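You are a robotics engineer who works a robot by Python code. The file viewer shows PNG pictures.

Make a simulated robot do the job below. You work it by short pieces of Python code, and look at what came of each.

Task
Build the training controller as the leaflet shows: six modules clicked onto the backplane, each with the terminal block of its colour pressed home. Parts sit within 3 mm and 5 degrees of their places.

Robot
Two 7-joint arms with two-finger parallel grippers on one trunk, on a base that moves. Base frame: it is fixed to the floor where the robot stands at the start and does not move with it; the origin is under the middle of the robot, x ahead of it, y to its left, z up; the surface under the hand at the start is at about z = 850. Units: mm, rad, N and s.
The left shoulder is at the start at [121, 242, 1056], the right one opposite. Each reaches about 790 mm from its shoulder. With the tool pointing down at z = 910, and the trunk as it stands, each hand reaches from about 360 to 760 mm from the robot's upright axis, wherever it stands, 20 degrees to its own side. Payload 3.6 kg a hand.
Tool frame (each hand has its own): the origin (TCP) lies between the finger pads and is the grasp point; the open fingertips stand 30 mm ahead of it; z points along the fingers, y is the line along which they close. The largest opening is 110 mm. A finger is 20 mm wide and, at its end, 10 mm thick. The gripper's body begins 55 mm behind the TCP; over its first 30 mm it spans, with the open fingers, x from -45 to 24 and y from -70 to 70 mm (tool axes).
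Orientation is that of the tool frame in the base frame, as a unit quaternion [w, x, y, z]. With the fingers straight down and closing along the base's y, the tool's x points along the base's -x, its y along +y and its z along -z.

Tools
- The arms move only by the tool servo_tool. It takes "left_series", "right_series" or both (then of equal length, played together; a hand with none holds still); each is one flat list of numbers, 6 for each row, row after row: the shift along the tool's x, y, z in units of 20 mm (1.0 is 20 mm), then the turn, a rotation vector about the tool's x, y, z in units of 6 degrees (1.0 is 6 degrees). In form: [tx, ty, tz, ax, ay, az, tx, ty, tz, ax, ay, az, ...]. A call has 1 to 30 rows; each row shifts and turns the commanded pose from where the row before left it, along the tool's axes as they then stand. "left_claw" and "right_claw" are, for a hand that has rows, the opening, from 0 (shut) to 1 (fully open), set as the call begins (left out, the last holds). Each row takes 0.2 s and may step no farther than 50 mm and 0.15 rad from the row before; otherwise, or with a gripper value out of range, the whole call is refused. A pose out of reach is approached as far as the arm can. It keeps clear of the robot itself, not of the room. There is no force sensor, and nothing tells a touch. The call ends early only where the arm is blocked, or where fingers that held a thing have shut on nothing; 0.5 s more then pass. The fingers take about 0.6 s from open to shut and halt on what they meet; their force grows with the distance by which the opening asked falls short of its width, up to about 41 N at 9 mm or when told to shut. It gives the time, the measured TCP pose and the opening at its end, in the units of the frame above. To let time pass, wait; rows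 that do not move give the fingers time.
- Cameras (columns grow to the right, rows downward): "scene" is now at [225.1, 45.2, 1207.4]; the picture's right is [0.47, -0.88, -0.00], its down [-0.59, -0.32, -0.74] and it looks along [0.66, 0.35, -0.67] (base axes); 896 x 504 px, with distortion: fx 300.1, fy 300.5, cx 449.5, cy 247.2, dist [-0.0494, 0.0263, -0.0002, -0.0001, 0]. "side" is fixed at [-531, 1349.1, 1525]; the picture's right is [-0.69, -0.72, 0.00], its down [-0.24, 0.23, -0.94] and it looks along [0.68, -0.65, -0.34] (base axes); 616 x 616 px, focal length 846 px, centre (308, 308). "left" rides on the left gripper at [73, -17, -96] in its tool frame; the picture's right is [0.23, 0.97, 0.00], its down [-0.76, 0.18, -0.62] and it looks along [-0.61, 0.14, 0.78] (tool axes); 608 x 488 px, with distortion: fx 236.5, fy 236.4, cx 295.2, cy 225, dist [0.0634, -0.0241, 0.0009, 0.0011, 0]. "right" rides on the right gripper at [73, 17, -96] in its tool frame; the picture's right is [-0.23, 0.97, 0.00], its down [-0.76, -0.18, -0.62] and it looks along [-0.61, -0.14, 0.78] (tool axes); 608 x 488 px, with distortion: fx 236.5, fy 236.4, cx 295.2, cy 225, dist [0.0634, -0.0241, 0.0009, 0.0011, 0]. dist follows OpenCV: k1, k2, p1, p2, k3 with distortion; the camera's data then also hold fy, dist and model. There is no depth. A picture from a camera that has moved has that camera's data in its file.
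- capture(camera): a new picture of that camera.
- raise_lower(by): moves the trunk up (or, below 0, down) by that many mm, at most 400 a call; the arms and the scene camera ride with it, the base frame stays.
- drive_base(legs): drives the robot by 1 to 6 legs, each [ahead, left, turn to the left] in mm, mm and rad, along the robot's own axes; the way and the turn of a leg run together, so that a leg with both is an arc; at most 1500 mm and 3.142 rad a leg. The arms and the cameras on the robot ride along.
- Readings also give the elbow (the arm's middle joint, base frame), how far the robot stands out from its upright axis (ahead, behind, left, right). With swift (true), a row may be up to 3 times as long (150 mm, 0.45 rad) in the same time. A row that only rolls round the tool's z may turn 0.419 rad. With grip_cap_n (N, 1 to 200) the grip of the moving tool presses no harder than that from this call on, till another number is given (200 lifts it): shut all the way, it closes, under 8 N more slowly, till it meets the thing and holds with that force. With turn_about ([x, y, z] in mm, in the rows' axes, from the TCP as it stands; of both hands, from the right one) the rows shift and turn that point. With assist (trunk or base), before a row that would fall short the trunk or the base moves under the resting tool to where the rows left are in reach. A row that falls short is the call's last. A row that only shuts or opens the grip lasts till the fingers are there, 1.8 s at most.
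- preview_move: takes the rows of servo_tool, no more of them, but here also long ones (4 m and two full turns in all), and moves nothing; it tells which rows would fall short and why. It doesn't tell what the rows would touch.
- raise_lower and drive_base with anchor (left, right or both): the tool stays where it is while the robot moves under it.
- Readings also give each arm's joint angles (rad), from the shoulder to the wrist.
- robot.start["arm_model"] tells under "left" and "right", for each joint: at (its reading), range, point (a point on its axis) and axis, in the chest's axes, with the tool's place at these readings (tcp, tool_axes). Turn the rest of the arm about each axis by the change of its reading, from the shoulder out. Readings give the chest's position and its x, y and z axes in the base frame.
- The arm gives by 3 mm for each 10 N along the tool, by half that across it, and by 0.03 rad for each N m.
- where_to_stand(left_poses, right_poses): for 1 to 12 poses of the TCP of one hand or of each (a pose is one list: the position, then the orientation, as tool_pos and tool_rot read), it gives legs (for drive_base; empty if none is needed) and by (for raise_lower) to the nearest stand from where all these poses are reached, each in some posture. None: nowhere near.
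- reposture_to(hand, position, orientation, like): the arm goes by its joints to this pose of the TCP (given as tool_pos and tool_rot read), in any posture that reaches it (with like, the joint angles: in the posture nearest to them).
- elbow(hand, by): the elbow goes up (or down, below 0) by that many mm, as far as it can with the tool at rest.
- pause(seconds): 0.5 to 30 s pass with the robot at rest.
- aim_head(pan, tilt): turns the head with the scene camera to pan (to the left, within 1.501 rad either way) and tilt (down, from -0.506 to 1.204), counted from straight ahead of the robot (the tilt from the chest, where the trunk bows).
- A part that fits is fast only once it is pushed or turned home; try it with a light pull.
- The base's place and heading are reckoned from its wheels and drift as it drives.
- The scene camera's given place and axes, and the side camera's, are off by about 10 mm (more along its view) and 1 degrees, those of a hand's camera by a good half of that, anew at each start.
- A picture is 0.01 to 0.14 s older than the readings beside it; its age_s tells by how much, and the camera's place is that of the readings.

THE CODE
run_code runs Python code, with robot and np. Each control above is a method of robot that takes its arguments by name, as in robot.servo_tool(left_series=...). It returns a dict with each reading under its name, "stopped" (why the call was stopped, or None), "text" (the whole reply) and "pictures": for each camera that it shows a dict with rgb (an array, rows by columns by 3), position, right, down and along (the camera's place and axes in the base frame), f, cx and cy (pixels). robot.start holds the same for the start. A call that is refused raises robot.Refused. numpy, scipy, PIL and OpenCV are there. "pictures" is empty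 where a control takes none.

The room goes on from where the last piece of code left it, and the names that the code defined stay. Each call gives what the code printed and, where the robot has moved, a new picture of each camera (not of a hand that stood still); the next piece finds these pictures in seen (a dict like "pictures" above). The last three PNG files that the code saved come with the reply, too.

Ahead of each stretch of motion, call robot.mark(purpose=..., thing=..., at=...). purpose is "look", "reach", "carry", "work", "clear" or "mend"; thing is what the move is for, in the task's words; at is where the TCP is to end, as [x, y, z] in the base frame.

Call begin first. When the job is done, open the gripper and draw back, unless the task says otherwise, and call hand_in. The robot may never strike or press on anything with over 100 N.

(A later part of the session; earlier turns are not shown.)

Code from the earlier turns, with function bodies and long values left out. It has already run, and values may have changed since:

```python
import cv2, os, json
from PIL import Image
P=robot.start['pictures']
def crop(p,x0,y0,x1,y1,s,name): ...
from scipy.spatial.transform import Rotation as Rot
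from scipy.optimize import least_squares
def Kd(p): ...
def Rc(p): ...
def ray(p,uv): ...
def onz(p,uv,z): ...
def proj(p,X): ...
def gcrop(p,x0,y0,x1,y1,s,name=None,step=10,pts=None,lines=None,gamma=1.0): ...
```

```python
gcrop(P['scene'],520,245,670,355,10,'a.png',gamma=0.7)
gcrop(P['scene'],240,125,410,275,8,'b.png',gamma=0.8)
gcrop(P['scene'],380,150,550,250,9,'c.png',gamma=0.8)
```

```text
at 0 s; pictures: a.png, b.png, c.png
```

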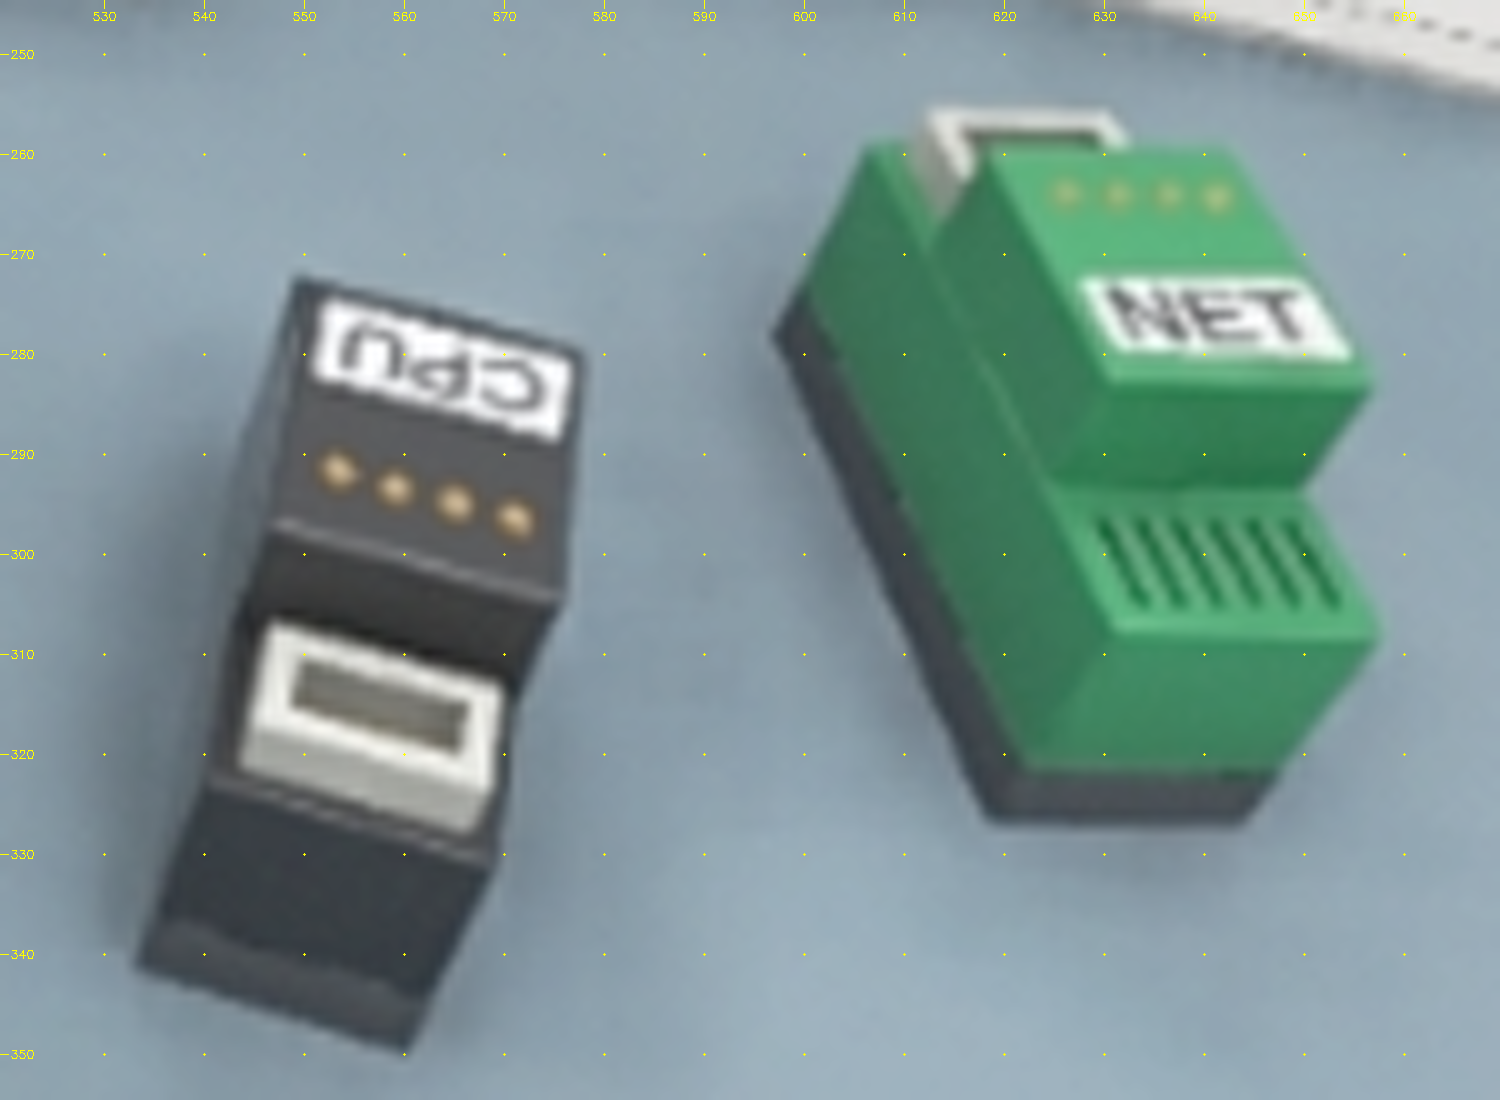

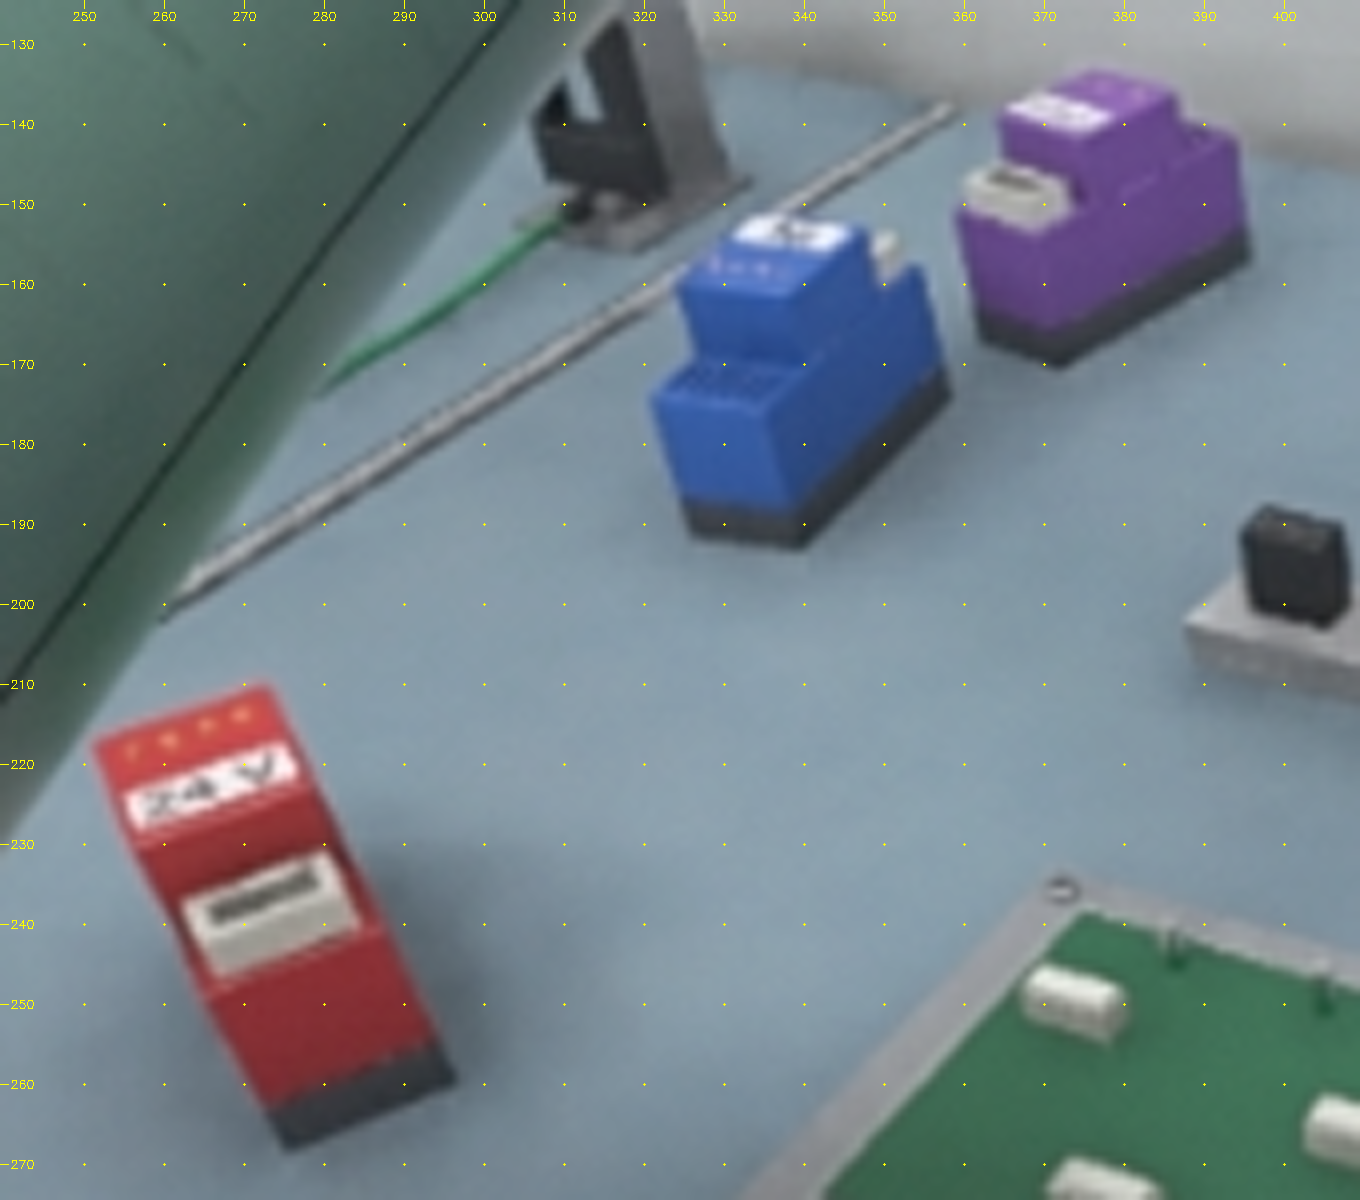

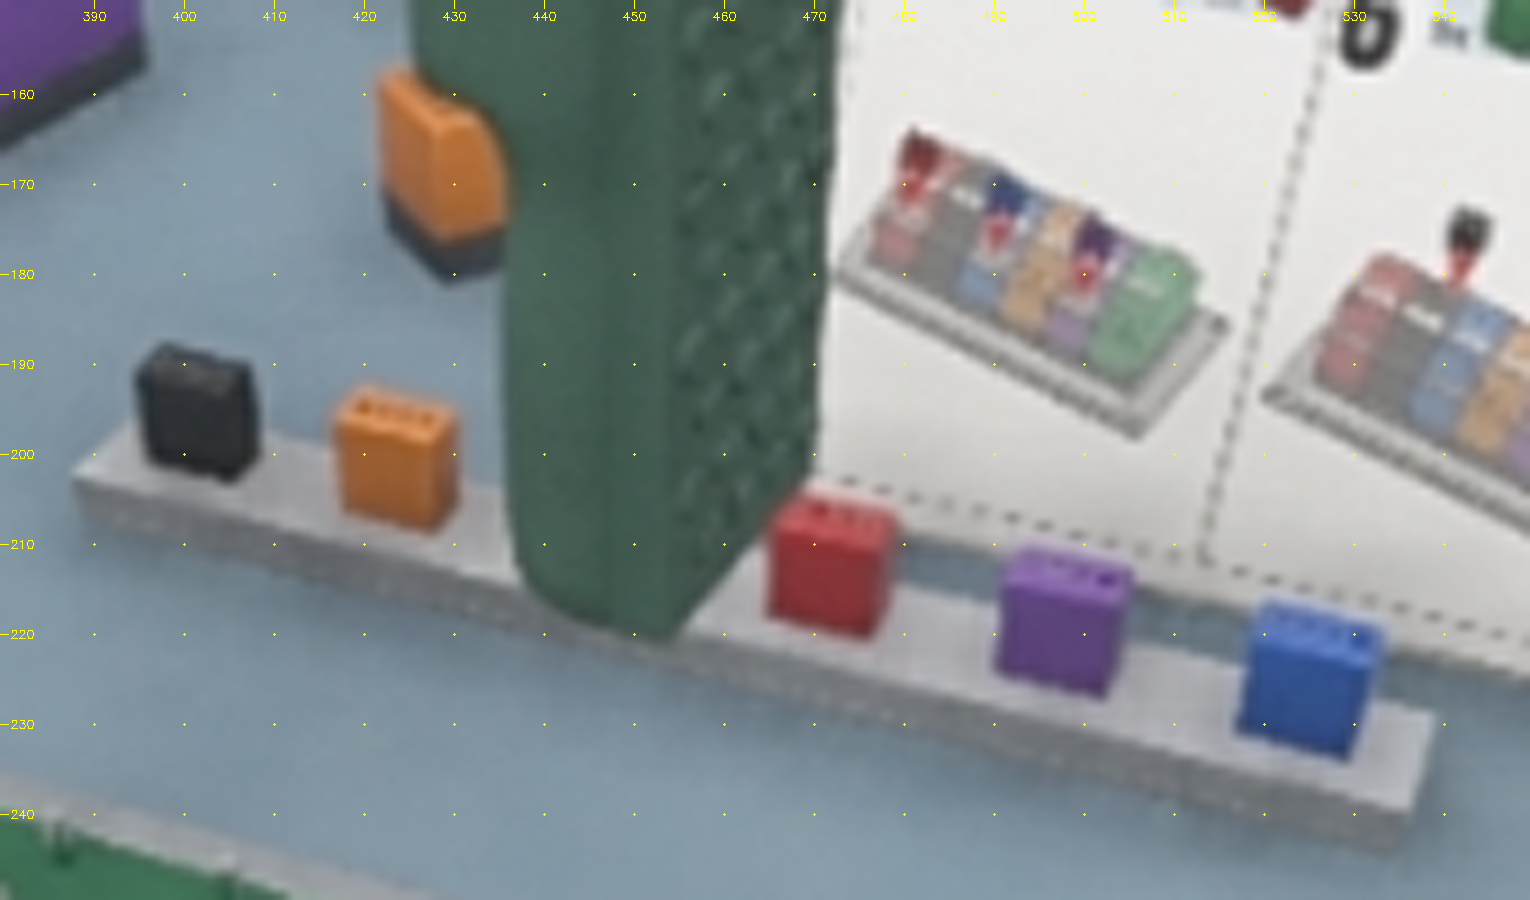

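```python
gcrop(P['left'],150,140,330,295,7,'a.png',gamma=0.8)
gcrop(P['right'],245,165,440,280,7,'b.png',gamma=0.8)
gcrop(P['right'],470,50,608,290,5,'c.png',gamma=0.8)
```

```text
at 0 s; pictures: a.png, b.png, c.png
```

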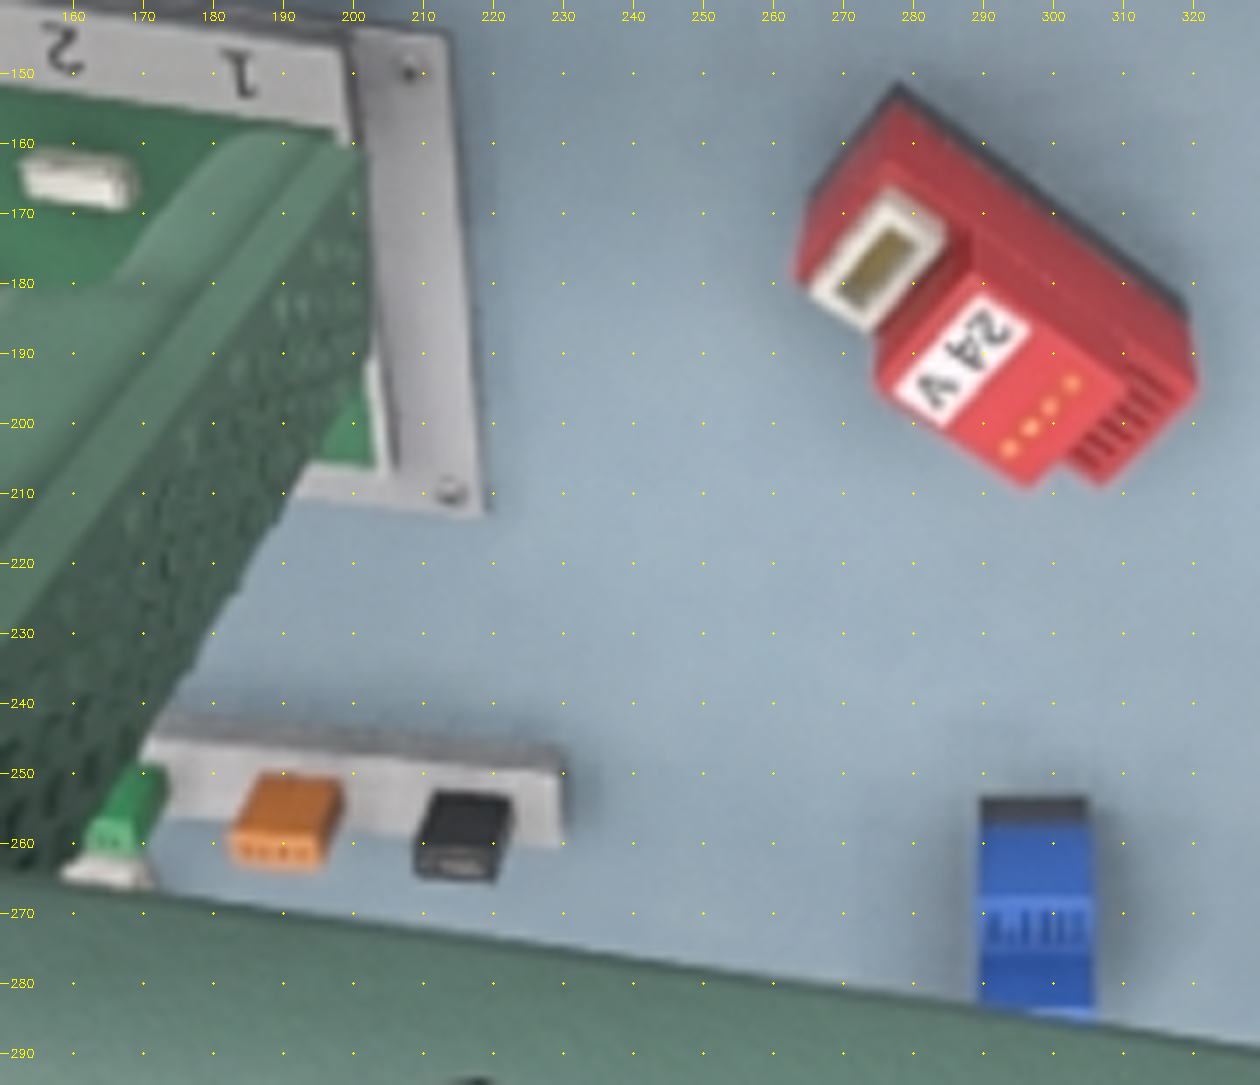

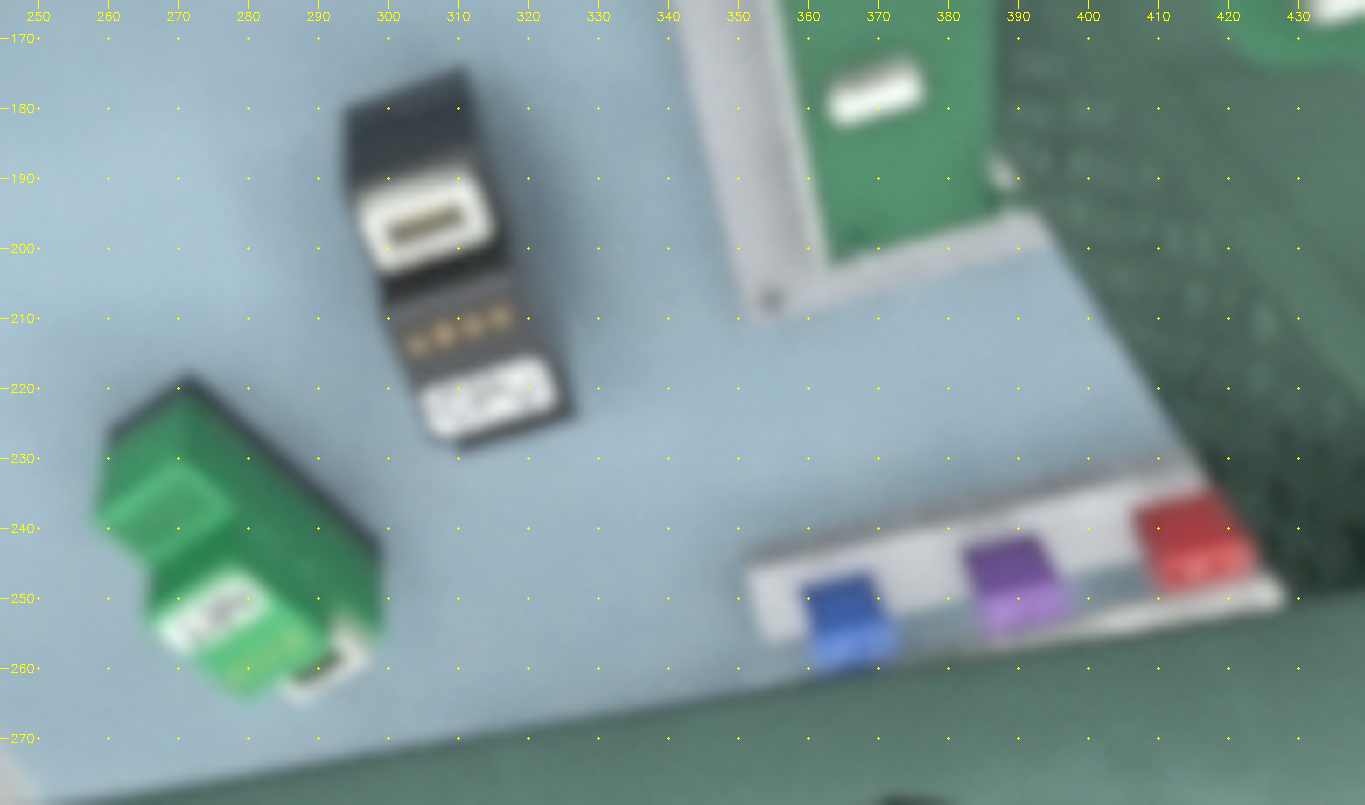

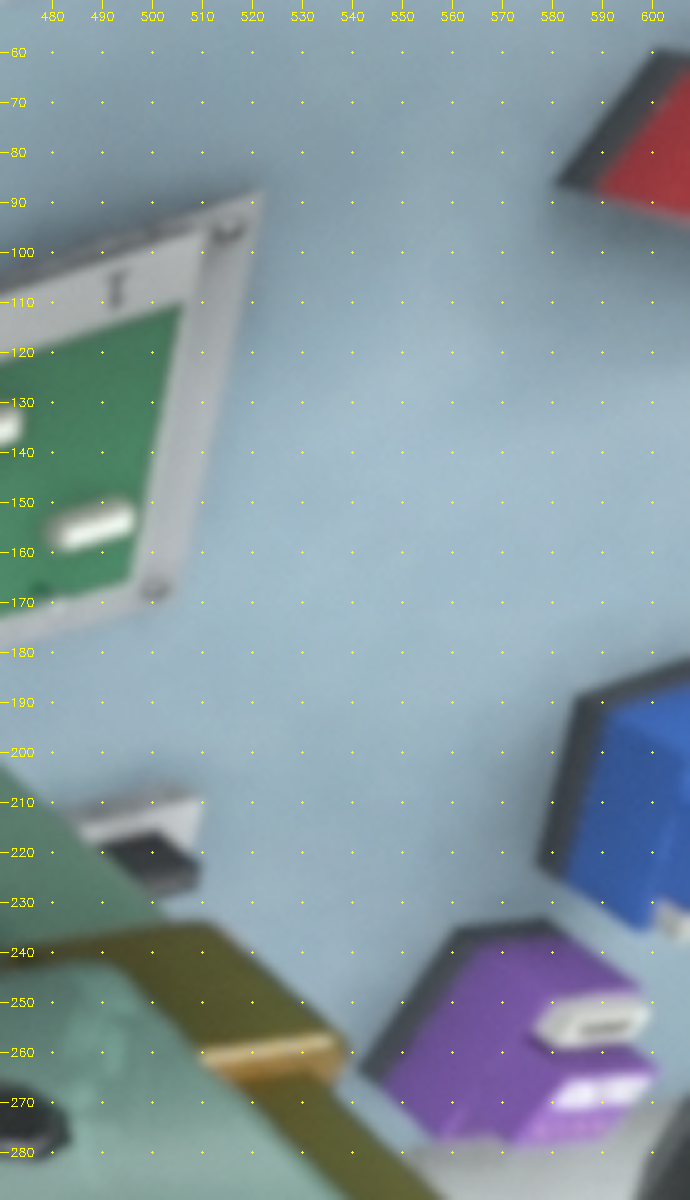

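```python
import copy
IM={}   # id -> picture (+cam name, readings)
def addim(i,cam,p,rd=None):
    q=dict(p); q['cam']=cam; q['rd']=None if rd is None else {k:v for k,v in rd.items() if k not in('pictures','text','arm_model')}; q['R']=Rc(p); IM[i]=q
for k in P: addim(k+'0',k,P[k],robot.start)
OBS=[]
def ob(i,cr,obj,d,sig=0.5):
    x0,y0,s=cr
    for k,(X,Y) in d.items(): OBS.append((i,obj,k,np.array([x0+(X+.5)/s-.5,y0+(Y+.5)/s-.5]),sig))
ob('scene0',(240,125,8),'red',dict(tBL=(92,742),tBR=(268,684),tFR=(312,783),tFL=(138,846),sFL=(207,992),sFR=(385,922),bFL=(287,1153),bFR=(458,1082)))
ob('side0',(220,300,8),'red',dict(tBL=(358,738),tFL=(555,714),tFR=(505,645),tBR=(313,672),sBL=(250,853),sBR=(208,785),sFL=(663,795),bBL=(253,1041),bBR=(210,968),bFL=(664,978)))
ob('left0',(150,140,7),'red',dict(tFL=(975,272),tBL=(1127,388),tBR=(1027,491),tFR=(875,385),sBL=(1199,388),sBR=(1102,488),sFR=(793,272),sFL=(888,163),bFL=(897,80),bBL=(1187,300),bFR=(810,192)))
ob('right0',(470,50,5),'red',dict(bBR=(553,183),bFR=(657,48)),0.8)
ob('scene0',(520,245,10),'black',dict(tFR=(297,275),tFL=(586,351),tBL=(563,603),tBR=(270,522),sBR=(208,777),sBL=(497,863),bBR=(133,966),bBL=(410,1053)))
ob('side0',(275,280,9),'black',dict(tFR=(1093,270),tBR=(1248,303),tBL=(1325,262),sFR=(1003,340),sBL=(1411,372),bFR=(1000,503),bBR=(1323,592),bBL=(1404,546)))
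ob('right0',(245,165,7),'black',dict(bBR=(465,66),bBL=(343,108),tFR=(578,415),tFL=(447,455)),0.8)
ob('scene0',(520,245,10),'green',dict(tBL=(985,147),tBR=(1228,148),tFR=(1374,386),tFL=(1112,381),sFL=(1115,630),sFR=(1381,636),sBL=(866,145),bBL=(770,335),bFL=(988,826),bFR=(1243,828)))
ob('side0',(275,280,9),'green',dict(tBL=(1076,127),tBR=(1113,79),tFR=(1278,92),tFL=(1245,142),sBL=(982,203),sFR=(1367,192),sFL=(1335,238),bBL=(976,357)))
ob('right0',(245,165,7),'green',dict(bFL=(190,372),bFR=(108,432),bBL=(382,545),sFL=(182,463),sFR=(95,520),tBR=(247,702)),0.8)
ob('scene0',(240,125,8),'blue',dict(tBR=(678,287),tBL=(796,293),tFL=(866,222),tFR=(752,213),sBR=(650,399),sBL=(767,407),sFL=(921,267),bBR=(690,538),bBL=(803,549),bFL=(952,397)))
ob('side0',(100,300,9),'blue',dict(tFR=(437,535),tBR=(595,582),tBL=(710,522),sFR=(352,606),sBR=(695,711),sBL=(806,648),bFR=(362,803),bBR=(703,908),bBL=(817,842)))
ob('left0',(150,140,7),'blue',dict(bBL=(979,797),bBR=(1089,797),sBL=(978,897),sBR=(1093,897)))
ob('right0',(470,50,5),'blue',dict(bBL=(576,697),bFL=(537,865)),0.8)
ob('scene0',(240,125,8),'purple',dict(tFL=(998,118),tFR=(1085,137),tBR=(1177,88),tBL=(1092,69),sFL=(955,210),sFR=(1040,236),sBR=(1238,135),bFL=(980,343),bFR=(1060,368),bBR=(1251,260)))
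ob('side0',(100,300,9),'purple',dict(tBL=(153,340),tBR=(305,302),tFR=(397,362),tFL=(253,398),sBL=(110,403),sFL=(316,530),sFR=(458,488),bBL=(125,585),bFL=(325,722)))
ob('right0',(470,50,5),'purple',dict(bFR=(455,929),bFL=(548,919),bBR=(359,1070)),0.8)
ob('side0',(100,300,9),'orange',dict(tBL=(782,96),tBR=(938,86),tFR=(953,155),tFL=(795,165),sFL=(803,290),sFR=(965,281),bFL=(812,466),bFR=(972,458)))
ob('scene0',(380,150,9),'orange',dict(bFL=(387,227),bFR=(447,284),sFL=(377,76),sFR=(438,122)))
ob('scene0',(315,222,7),'bp',dict(pFL=(193,369),pBL=(423,118),pBR=(1272,367),pFR=(1135,699),cFL=(110,414),cBL=(404,100),cBR=(1346,376),cFR=(1187,800)),0.4)
ob('right0',(330,80,7),'bp',dict(pFL=(1238,211),pBL=(1163,602),pBR=(233,863),pFR=(175,558),cFL=(1298,115),cBL=(1196,615),cBR=(176,895),cFR=(92,515)),0.4)
ob('left0',(15,108,7),'bp',dict(pFR=(171,202),pBR=(373,589),pBL=(1322,694),pFL=(1281,352),cFR=(95,119),cBR=(352,599),cBL=(1395,716),cFL=(1354,294)),0.4)
ob('side0',(275,280,9),'bp',dict(pBL=(215,842),pFL=(556,962),pFR=(1175,640),cBL=(121,884),cFL=(558,1044),cFR=(1259,670)))
# free points: header tops, pins, block tops, rack
ob('scene0',(315,222,7),'pt',dict(h1=(416,182),h2=(443,352),h3=(665,297),h4=(768,417),h5=(1006,327),h6=(1117,482),p1=(505,163),p2=(633,205),p3=(771,246),p4=(915,289),p5=(1068,333),p6=(1221,382)),0.7)
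ob('right0',(330,80,7),'pt',dict(h1=(1118,530),h2=(958,400),h3=(768,592),h6=(281,694),p1=(1035,613),p2=(865,660),p6=(262,833)),0.7)
ob('left0',(15,108,7),'pt',dict(h2=(1019,413),h3=(880,522),h4=(676,412),h5=(568,563),h6=(330,414),p6=(392,565),p5=(560,588),p4=(725,603)),0.7)
ob('side0',(275,280,9),'pt',dict(h1=(383,810),h2=(658,812),h3=(640,718),h4=(826,693),h5=(768,595),h6=(978,583),p1=(333,805),p2=(441,745),p3=(548,698),p4=(653,650),p6=(850,553)),0.7)
ob('scene0',(380,150,9),'pt',dict(rFL=(73,476),rFR=(1410,811),rBR=(1437,714),kblack=(193,367),korange=(396,410),kred=(835,515),kpurple=(1068,572),kblue=(1317,628)))
ob('side0',(220,300,8),'pt',dict(rFL=(172,528),rBL=(80,497),rFR=(953,187),kblack=(198,385),korange=(340,325),kgreen=(477,269),kred=(608,214),kpurple=(730,164),kblue=(852,114)))
ob('left0',(150,140,7),'pt',dict(rFL=(562,771),rBL=(562,848),kblack=(456,863),korange=(277,852)))
ob('right0',(245,165,7),'pt',dict(rFR=(746,570),rBR=(762,643),kblue=(857,645),kpurple=(1025,608),kred=(1208,567)),0.8)
PAR={};PRI={}
def par(n,v,s=None):
    PAR[n]=np.atleast_1d(np.array(v,float))
    if s is not None: PRI[n]=(PAR[n].copy(),np.broadcast_to(np.array(s,float),PAR[n].shape).copy())
for c,s in(('scene',1),('side',1),('left',.55),('right',.55)): par('cam_'+c,np.zeros(6),np.array([7,7,10,.7,.7,.7])*s)
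par('zt',850,5)
par('dim',[80,32,40,58,40],20) # L W H1 H2 Ln
for n,v in dict(red=(440,450,60),black=(480,0,190),green=(570,-70,40),blue=(640,530,190),purple=(760,540,20),orange=(760,370,-30),bp=(430,215,0)).items(): par(n,v)
par('bpd',[82,200,10,-55,43,110,4],30) # pcb L,W,height, screw front x, back x, y, z
def Rz(a): 
    a=np.radians(a);c,s=np.cos(a),np.sin(a);return np.array([[c,-s,0],[s,c,0],[0,0,1.]])
def cam(i,A=None):
    A=A or PAR;p=IM[i];d=A['cam_'+p['cam']]
    R=p['R']@Rot.from_rotvec(np.radians(d[3:])).as_matrix(); o=np.array(p['position'])+p['R']@d[:3]
    if 'e_'+i in A:
        e=A['e_'+i]; o=o+e[:3]; R=Rot.from_rotvec(np.radians(e[3:])).as_matrix()@R
    q=dict(p);q['position']=o;q['right'],q['down'],q['along']=R.T;return q
def point(obj,k,A):
    if obj=='pt': return A['pt_'+k]
    sx=1 if k[1]=='B' else -1; sy=1 if k[2]=='L' else -1
    if obj=='bp':
        d=A['bpd']
        l=[sx*d[0]/2,sy*d[1]/2,d[2]] if k[0]=='p' else [d[4] if sx>0 else d[3],sy*d[5],d[6]]
    else:
        L,W,H1,H2,Ln=A['dim'][:5]
        l={'b':[sx*L/2,sy*W/2,0],'s':[sx*L/2,sy*W/2,H1],'t':[sx*Ln/2,sy*W/2,H2]}[k[0]]
    o=A[obj]; return Rz(o[2])@np.array(l)+[o[0],o[1],A['zt'][0]]
for i,obj,k,uv,s in OBS:
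    if obj=='pt' and 'pt_'+k not in PAR: par('pt_'+k,onz(IM[i],uv,865)[0])
def solve0():
    names=list(PAR);x0=np.concatenate([PAR[n] for n in names]);ix=np.cumsum([0]+[len(PAR[n]) for n in names])
    def un(x): return {n:x[ix[j]:ix[j+1]] for j,n in enumerate(names)}
    def f(x):
        A=un(x);r=[]
        for i in IM:
            o=[b for b in OBS if b[0]==i]
            if not o: continue
            r.append(((proj(cam(i,A),[point(b[1],b[2],A) for b in o])-[b[3] for b in o])/np.array([b[4] for b in o])[:,None]).ravel())
        for n,(m,s) in PRI.items(): r.append((A[n]-m)/s)
        return np.concatenate(r)
    s=least_squares(f,x0,loss='soft_l1',f_scale=2);PAR.update(un(s.x));print('rms',np.sqrt(np.mean(s.fun**2)))
    return un(np.sqrt(np.diag(np.linalg.inv(s.jac.T@s.jac))))
sd=solve0()
for n in PAR: print(n,PAR[n],sd[n])
o=PAR['bp']
for n in PAR:
    if n.startswith('pt_'): print(n,Rz(o[2]).T@(PAR[n]-[o[0],o[1],PAR['zt'][0]]))
```

```text
rms 3.373160637920948
cam_scene [ 3.08 -1.4   9.51 -0.17  0.02  0.04] [3.21 2.67 3.37 0.09 0.21 0.15]
cam_side [ 0.02  4.6   2.74 -0.15  0.22  0.08] [5.12 3.39 8.48 0.08 0.2  0.09]
cam_left [ 0.41 -2.83 -4.11 -0.3   0.34  0.01] [2.8  2.73 3.19 0.17 0.19 0.17]
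cam_right [ 0.92  3.09 -2.02  0.46  0.11  0.7 ] [2.99 2.99 3.28 0.22 0.18 0.18]
zt [849.24] [3.25]
dim [89.32 34.73 42.94 65.04 42.53] [0.63 0.29 0.38 0.47 0.43]
red [431.48 492.41  64.2 ] [3.44 2.92 0.34]
black [514.63  36.76 188.09] [3.94 3.28 0.48]
green [591.7  -45.37  26.72] [4.38 3.7  0.4 ]
blue [658.64 556.24 194.41] [4.31 3.44 0.47]
purple [781.62 545.54  -4.57] [4.9  3.67 0.49]
orange [804.46 372.14 -33.3 ] [5.01 3.46 0.76]
bp [487.1  235.71   5.41] [3.64 2.81 0.22]
bpd [ 91.82 218.36  14.86 -58.05  57.73 124.05   6.12] [0.71 1.38 0.48 0.51 0.6  0.78 0.48]
pt_h1 [494.52 327.38 873.42] [3.72 2.91 3.33]
pt_h2 [454.33 287.49 873.3 ] [3.55 2.78 3.27]
pt_h3 [490.45 254.29 873.51] [3.69 2.85 3.28]
pt_h4 [472.   216.28 873.15] [3.7  2.9  3.32]
pt_h5 [518.15 184.25 873.4 ] [3.9  3.02 3.34]
pt_h6 [490.31 144.87 872.78] [3.78 3.01 3.3 ]
pt_p1 [517.   319.84 865.01] [3.82 2.95 3.37]
pt_p2 [519.88 283.47 865.67] [3.86 2.95 3.4 ]
pt_p3 [523.39 247.59 865.31] [3.97 3.03 3.44]
pt_p4 [526.85 211.25 865.49] [3.93 3.   3.38]
pt_p5 [531.34 174.96 865.34] [4.03 3.07 3.49]
pt_p6 [533.53 139.31 865.65] [3.97 3.09 3.35]
pt_rFL [626.82 400.85 861.19] [4.25 3.14 3.33]
pt_rFR [655.33 100.56 861.22] [4.65 3.38 3.41]
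pt_rBR [679.59 102.84 867.35] [16.18  3.91 12.49]
pt_kblack [644.74 376.99 886.52] [4.31 3.14 3.24]
pt_korange [649.74 327.14 887.15] [4.34 3.12 3.24]
pt_kred [658.65 226.96 887.02] [4.46 3.18 3.26]
pt_kpurple [663.86 177.56 886.28] [4.55 3.25 3.28]
pt_kblue [668.07 127.75 886.84] [4.65 3.34 3.3 ]
pt_rBL [659.97 403.02 860.66] [4.81 3.37 3.57]
pt_kgreen [732.75 205.96 844.93] [5.46e+08 4.94e+08 2.92e+08]
pt_h1 [16.02 90.57 24.19]
pt_h2 [-27.75  54.64  24.06]
pt_h3 [ 5.08 18.18 24.27]
pt_h4 [-16.87 -17.92  23.92]
pt_h5 [ 26.06 -54.16  24.16]
pt_h6 [ -5.37 -90.73  23.55]
pt_p1 [37.69 80.95 15.78]
pt_p2 [37.13 44.47 16.43]
pt_p3 [37.24  8.41 16.08]
pt_p4 [ 37.27 -28.1   16.26]
pt_p5 [ 38.31 -64.65  16.1 ]
pt_p6 [  37.14 -100.34   16.41]
pt_rFL [154.66 151.25  11.95]
pt_rFR [ 154.74 -150.39   11.98]
pt_rBR [ 179.11 -150.41   18.11]
pt_kblack [170.25 125.8   37.28]
pt_korange [170.53  75.71  37.91]
pt_kred [169.95 -24.87  37.78]
pt_kpurple [170.49 -74.54  37.04]
pt_kblue [ 169.99 -124.52   37.6 ]
pt_rBL [187.86 150.28  11.43]
pt_kgreen [241.75 -52.76  -4.31]
at 0 s; pictures: none, as the robot has not moved
```

```python
for b in OBS:
    e=proj(cam(b[0]),point(b[1],b[2],PAR))[0]-b[3]
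    if np.linalg.norm(e)>1.0: print(b[:3],e)
import inspect
print([m for m in dir(robot) if not m.startswith('_')])
r=robot.preview_move(left_series=[0,0,1,0,0,0]); print(r)
r=robot.capture(camera='left'); print(r['text']); print({a:b for a,b in r['pictures']['left'].items() if a!='rgb'})
print(np.std(r['pictures']['left']['rgb'].astype(float)-P['left']['rgb']))
print(os.cpu_count())
```

```text
('right0', 'red', 'bBR') [45.98 15.54]
('right0', 'red', 'bFR') [-20.84  26.59]
('scene0', 'black', 'tFR') [0.96 0.54]
('right0', 'black', 'tFR') [-1.31 -1.25]
('right0', 'black', 'tFL') [-1.19 -1.18]
['Refused', 'start']
{'stopped': None, 'text': 'every row is in reach', 'every row is in reach': '', 'pictures': {}}
taken
{'position': array([ 253.1,  452.2, 1218.9]), 'right': array([-0.23,  0.97, -0.  ]), 'down': array([0.76, 0.18, 0.62]), 'along': array([ 0.61,  0.14, -0.78]), 'f': 236.5, 'cx': 295.2, 'cy': 225.0, 'fy': 236.4, 'dist': array([ 0.06, -0.02,  0.  ,  0.  ,  0.  ]), 'model': 'radial', 'age_s': 0.022}
1.638530004007299
2
at 0 s; pictures: scene, side
```

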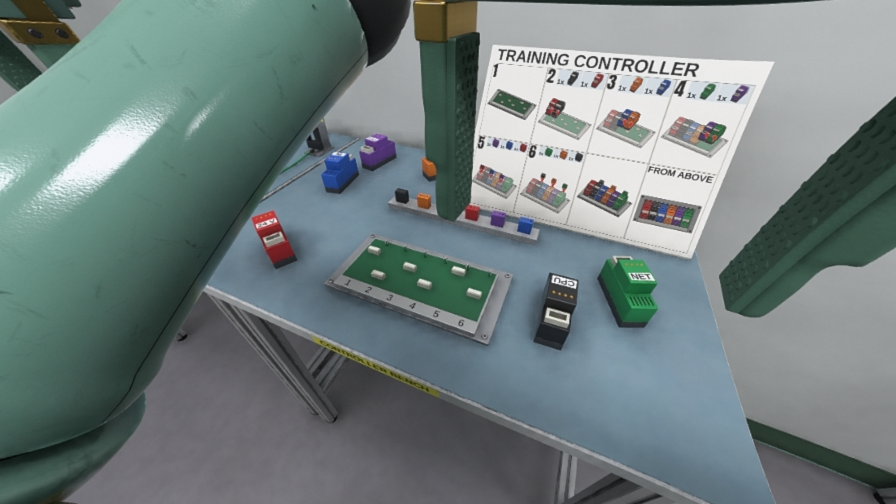

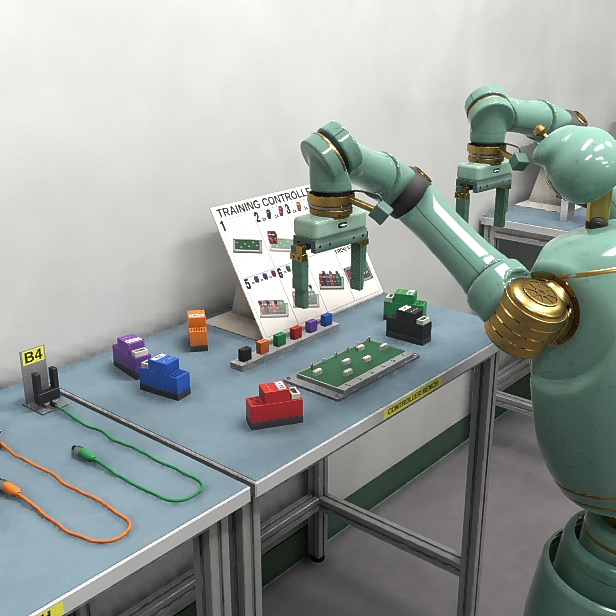

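```python
OBS=[b for b in OBS if not(b[0]=='right0' and (b[1]=='red' or (b[1]=='black' and b[2][0]=='t'))) and b[2] not in('kgreen','rBR')]
PAR.pop('pt_kgreen');PAR.pop('pt_rBR')
ob('right0',(470,50,5),'red',dict(bFR=(553,183),bFL=(657,48)),0.8)
sd=solve0()
for n in PAR:
    if not n.startswith('pt_'): print(n,PAR[n],sd[n])
def tri(l):
    A=np.zeros((3,3));b=np.zeros(3)
    for i,uv in l:
        c=cam(i) if isinstance(i,str) else i;v=ray(c,uv)[0];M=np.eye(3)-np.outer(v,v);A+=M;b+=M@c['position']
    return np.linalg.solve(A,b)
print('TL',tri([('scene0',(493,45)),('side0',(210,207))]),'BR',tri([('scene0',(692,258)),('side0',(383,291))]),'BL',onz(cam('side0'),(264,340),850),'stand',onz(cam('side0'),(200,322),850))
print('edge',onz(cam('scene0'),[(206,285),(440,390),(700,499),(697,262),(772,500)],850))
print('legs floor',onz(cam('scene0'),[(330,422),(182,340)],0))
R0=np.diag([-1.,1,-1])
def Rt(psi): return Rz(psi)@R0
def quat(R):
    q=Rot.from_matrix(R).as_quat();return [q[3],q[0],q[1],q[2]]
def Rq(q): return Rot.from_quat([q[1],q[2],q[3],q[0]]).as_matrix()
def slot(i,dx=0,z=0):
    o=PAR['bp'];return Rz(o[2])@np.array([dx,(3.5-i)*36,z])+[o[0],o[1],PAR['zt'][0]]
def pose(p,psi): return [float(v) for v in list(p)+quat(Rt(psi))]
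def mp(n,z=895): return [PAR[n][0],PAR[n][1],z]
for s in (90,-90):
    Lp=[pose(mp(n),PAR[n][2]+s) for n in('red','blue','orange','purple')]+[pose(slot(i,0,60),5.4+s) for i in(1,3,4,5)]
    Rp=[pose(mp(n),PAR[n][2]+s) for n in('black','green')]+[pose(slot(i,0,60),5.4+s) for i in(2,6)]
    print(s,robot.where_to_stand(left_poses=Lp,right_poses=Rp)['text'])
    print(s,'L',robot.where_to_stand(left_poses=Lp)['text'])
    print(s,'R',robot.where_to_stand(right_poses=Rp)['text'])
```

```text
rms 0.516843222435419
cam_scene [ 3.31 -1.14  9.31 -0.18  0.03  0.02] [3.21 2.67 3.39 0.09 0.2  0.15]
cam_side [ 0.    5.03  2.78 -0.14  0.23  0.07] [5.09 3.4  8.48 0.08 0.2  0.09]
cam_left [ 0.13 -2.84 -4.07 -0.26  0.35  0.01] [2.8  2.73 3.21 0.17 0.19 0.17]
cam_right [ 1.25  3.29 -2.79  0.43  0.02  0.56] [3.   2.98 3.3  0.2  0.18 0.18]
zt [848.88] [3.27]
dim [89.41 34.81 42.94 65.   42.45] [0.63 0.29 0.38 0.47 0.43]
red [431.5  492.17  64.33] [3.44 2.92 0.34]
black [514.64  36.18 187.94] [3.94 3.29 0.49]
green [591.93 -45.93  26.76] [4.38 3.71 0.4 ]
blue [658.54 556.01 194.39] [4.31 3.44 0.47]
purple [781.51 545.3   -4.56] [4.9  3.66 0.49]
orange [804.49 371.83 -33.3 ] [5.01 3.46 0.76]
bp [487.   235.4    5.45] [3.64 2.82 0.21]
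bpd [ 91.89 218.5   14.9  -58.08  57.76 124.13   6.16] [0.71 1.38 0.47 0.5  0.59 0.78 0.47]
TL [ 853.47  286.58 1114.42] BR [ 743.46 -147.51  854.45] BL [[716.16 263.89 850.  ]] stand [[894.98 295.36 850.  ]]
edge [[ 318.7   524.61  850.  ]
 [ 355.23  123.84  850.  ]
 [ 382.6  -134.29  850.  ]
 [ 742.24 -156.87  850.  ]
 [ 414.22 -188.74  850.  ]]
legs floor [[ 354.46  609.79    0.  ]
 [ 280.36 1447.19    0.  ]]
90 legs: [[225.0, 150.0, 0.0]]
by: 200.0
90 L legs: [[225.0, 225.0, 0.0], [0.0, 0.0, -0.524]]
by: 300.0
90 R legs: [[75.0, 150.0, 0.0]]
by: 0.0
-90 legs: [[225.0, 150.0, 0.0]]
by: 200.0
-90 L legs: [[225.0, 225.0, 0.0], [0.0, 0.0, -0.524]]
by: 300.0
-90 R legs: [[75.0, 150.0, 0.0]]
by: 0.0
at 0 s; pictures: scene, side
```

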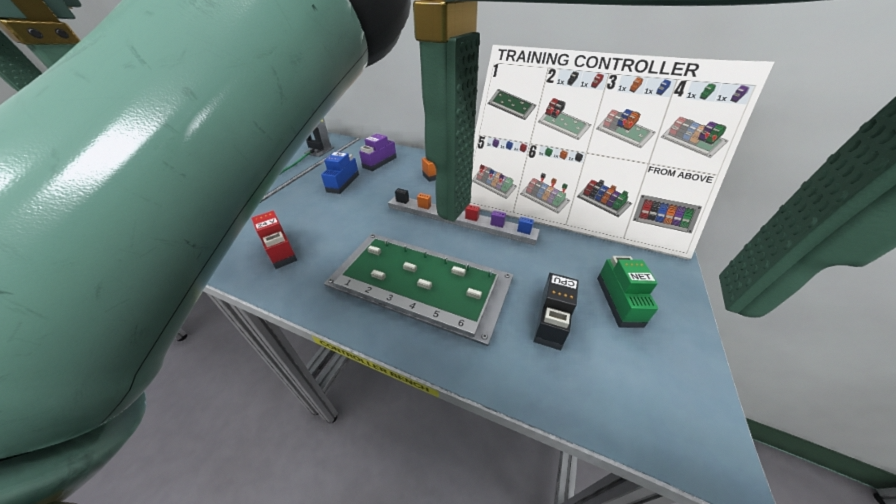

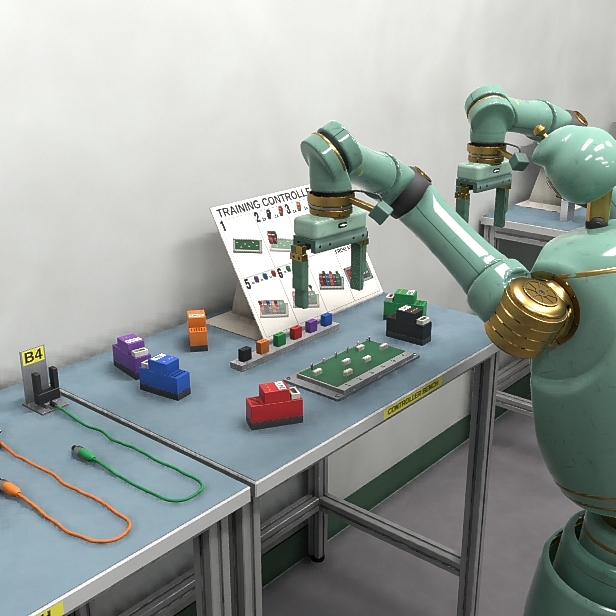

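```python
AM=robot.start['arm_model']
def rodr(a,t):
    K=np.array([[0,-a[2],a[1]],[a[2],0,-a[0]],[-a[1],a[0],0]]);return np.eye(3)+np.sin(t)*K+(1-np.cos(t))*K@K
AMn={}
for h in AM:
    m=AM[h];ax=np.array(m['axis']);ax/=np.linalg.norm(ax,axis=1)[:,None]
    U,_,V=np.linalg.svd(np.array(m['tool_axes']).T)
    AMn[h]=(np.array(m['at']),np.array(m['point']),ax,np.array(m['tcp']),U@V,np.array(m['range']))
def fk(h,q,C=None):
    at,pt,ax,tcp,TR,rg=AMn[h]
    R=np.eye(3);t=np.zeros(3)
    if C is not None: t,R=C[0].copy(),C[1].copy()
    ps=[];axs=[]
    for j in range(7):
        ps.append(R@pt[j]+t);axs.append(R@ax[j])
        Rj=rodr(ax[j],q[j]-at[j]); t=t+R@(pt[j]-Rj@pt[j]);R=R@Rj
    return R@tcp+t,R@TR,np.array(ps),np.array(axs)
def chest(rd):
    U,_,V=np.linalg.svd(np.array(rd['chest axes']).T);return np.array(rd['chest position'],float),U@V
def ik(h,q,p,R,C,it=40,null=0.0):
    rg=AMn[h][5];q=np.array(q,float);mid=rg.mean(1);hw=(rg[:,1]-rg[:,0])/2
    for k in range(it):
        t,Rr,ps,axs=fk(h,q,C)
        e=np.r_[(p-t)/300,Rot.from_matrix(R@Rr.T).as_rotvec()]
        if np.linalg.norm(e)<2e-4 and k>3: break
        J=np.r_[np.cross(axs,t-ps).T/300,axs.T]
        Ji=J.T@np.linalg.inv(J@J.T+1e-4*np.eye(6));dq=Ji@e
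        if k<3: dq+=(np.eye(7)-Ji@J)@(-null*((q-mid)/hw)**7)
        q=np.clip(q+dq*min(1,.3/max(abs(dq).max(),1e-9)),rg[:,0],rg[:,1])
    return q,np.linalg.norm(e)*300
def sim(h,q,way,C,null=0.2):
    for (n0,p0,a0),(n1,p1,a1) in zip(way[:-1],way[1:]):
        p0=np.array(p0,float);p1=np.array(p1,float)
        N=int(max(np.linalg.norm(p1-p0)/30,abs(a1-a0)/8,1))+1;w=0
        for s in np.linspace(0,1,N+1)[1:]:
            q,e=ik(h,q,p0+(p1-p0)*s,Rt(a0+(a1-a0)*s),C,null=null);w=max(w,e)
        print('%-8s %6.0f'%(n1,a1),q,'err %.1f'%w,'elbow',fk(h,q,C)[2][3].round())
    return q
C0=chest(robot.start)
for h in('left','right'): print(fk(h,robot.start[h+'_joint angles'],C0)[0])
B=np.array([110,130,0.]);C=(C0[0]+B,C0[1])
for s in (90,-90):
    print('side',s)
    def near(a,c): return (a-c+180)%360-180+c
    way=[('s',np.array(robot.start['left_tool_pos'])+B,0)]
    for n,i in(('red',1),('blue',3),('orange',4),('purple',5)):
        way+=[(n,mp(n),near(PAR[n][2]+s,0)),('slot%d'%i,slot(i,0,60),5.4+s)]
    sim('left',robot.start['left_joint angles'],way,C)
    way=[('s',np.array(robot.start['right_tool_pos'])+B,0)]
    for n,i in(('black',2),('green',6)):
        way+=[(n,mp(n),near(PAR[n][2]+s,0)),('slot%d'%i,slot(i,0,60),5.4+s)]
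    sim('right',robot.start['right_joint angles'],way,C)
```

```text
[ 322.73  468.43 1124.11]
[ 343.96   43.6  1144.99]
side 90
red         154 [ 1.42 -0.4   1.03  2.51  0.23  2.86  2.59] err 34.0 elbow [505. 272. 944.]
slot1        95 [ 1.14 -0.4   0.29  2.51 -0.43  2.86  2.16] err 350.3 elbow [467. 257. 887.]
blue        -76 [ 1.71 -0.31  1.28  1.56  0.89  2.29 -0.22] err 323.0 elbow [ 533.  303. 1019.]
slot3        95 [ 1.69  0.63 -1.23  2.35 -2.35  2.32 -0.62] err 445.8 elbow [ 496.  532. 1021.]
orange       57 [ 2.    0.37 -1.82  0.8  -1.92  1.84 -2.33] err 0.0 elbow [ 528.  458. 1092.]
slot4        95 [ 2.05  0.54 -1.6   2.28 -1.98  1.84 -0.32] err 0.0 elbow [ 507.  506. 1109.]
purple       85 [ 2.02  0.65 -1.88  0.75 -1.91  1.85 -2.16] err 0.0 elbow [ 492.  539. 1091.]
slot5        95 [ 2.05  0.41 -1.6   2.19 -1.97  1.82 -0.28] err 0.0 elbow [ 522.  469. 1113.]
black       -82 [ 2.08  0.55 -1.69  2.21 -1.96  1.75 -0.62] err 0.0 elbow [ 504. -252. 1114.]
slot2        95 [ 2.28 -0.31 -1.78  1.52 -1.57  1.52 -3.  ] err 160.8 elbow [ 495.    9. 1170.]
green       117 [ 2.49  0.62 -2.26  2.02 -1.57  1.33 -3.  ] err 424.3 elbow [ 456. -275. 1199.]
slot6        95 [ 2.37  0.13 -1.88  2.   -1.57  1.38 -3.  ] err 384.8 elbow [ 507. -125. 1201.]
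side -90
red         -26 [ 1.43 -0.4   1.04  2.51  0.25  2.85 -0.53] err 35.6 elbow [505. 273. 945.]
slot1       -85 [ 1.14 -0.4   0.29  2.51 -0.43  2.86 -0.98] err 350.4 elbow [467. 257. 887.]
blue        104 [ 1.56 -0.25  1.07  1.56  0.82  2.6   2.72] err 325.7 elbow [529. 319. 980.]
slot3       -85 [ 2.54  0.55 -2.1   2.35 -1.58  1.29 -3.  ] err 554.6 elbow [ 455.  514. 1221.]
orange     -123 [ 2.11  0.33 -2.14  0.8  -1.57  1.69 -3.  ] err 733.7 elbow [ 527.  449. 1117.]
slot4       -85 [ 2.49  0.44 -2.03  2.28 -1.57  1.3  -3.  ] err 666.7 elbow [ 474.  481. 1218.]
purple      -95 [ 2.14  0.6  -2.23  0.76 -1.57  1.7  -3.  ] err 682.6 elbow [ 494.  530. 1114.]
slot5       -85 [ 2.44  0.33 -1.97  2.19 -1.57  1.33 -3.  ] err 628.4 elbow [ 490.  448. 1213.]
black        98 [ 2.47  0.43 -2.11  2.21 -1.57  1.26 -3.  ] err 199.9 elbow [ 477. -220. 1214.]
slot2       -85 [ 2.13 -0.28 -1.66  1.52 -1.82  1.71 -0.42] err 152.2 elbow [ 511.    3. 1133.]
green       -63 [ 2.19  0.75 -1.87  2.02 -1.89  1.68 -1.33] err 0.0 elbow [ 467. -303. 1128.]
slot6       -85 [ 2.1   0.18 -1.64  2.   -1.9   1.74 -0.4 ] err 0.0 elbow [ 533. -140. 1129.]
at 0 s; pictures: none, as the robot has not moved
```

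```python
def nomcam(h):
    s=-1 if h=='left' else 1
    p=P[h];R=R0.T@Rc(p)
    a=np.array([-0.6063,-0.14155*s,0.7826]);a/=np.linalg.norm(a)
    r=np.cross(a,[0,0,1.]);r/=np.linalg.norm(r)
    if r[1]<0:r=-r
    return np.array([73,17.*s,-96]),np.stack([r,np.cross(a,r),a],1)
NC={h:nomcam(h) for h in('left','right')}
def toolcam(h,p=None):
    o,R=NC[h];d=PAR['cam_'+h];q=dict(p or P[h]);q['position']=o+R@d[:3];R=R@Rot.from_rotvec(np.radians(d[3:])).as_matrix();q['right'],q['down'],q['along']=R.T;return q
def fing(h,w):
    c=toolcam(h);L=[]
    for s in(-1,1):
        y=s*w/2
        L.append(proj(c,[(10,y,-50),(10,y,-10),(10,y,30),(-10,y,30),(-10,y,-10),(-10,y,-30)]))
        L.append(proj(c,[(10,y,30),(10,y+10*s,30),(10,y+10*s,10)]))
    return L
gcrop(P['left'],30,145,230,300,7,'a.png',lines=fing('left',110),gamma=.8)
gcrop(P['left'],350,190,510,330,8,'b.png',lines=fing('left',110),gamma=.8)
gcrop(P['right'],80,140,560,320,3,'c.png',step=20,lines=fing('right',110),gamma=.8)
print(NC)
```

```text
{'left': (array([ 73., -17., -96.]), array([[ 0.23, -0.76, -0.61],
       [ 0.97,  0.18,  0.14],
       [-0.  , -0.62,  0.78]])), 'right': (array([ 73.,  17., -96.]), array([[-0.23, -0.76, -0.61],
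       [ 0.97, -0.18, -0.14],
       [ 0.  , -0.62,  0.78]]))}
at 0 s; pictures: a.png, b.png, c.png
```

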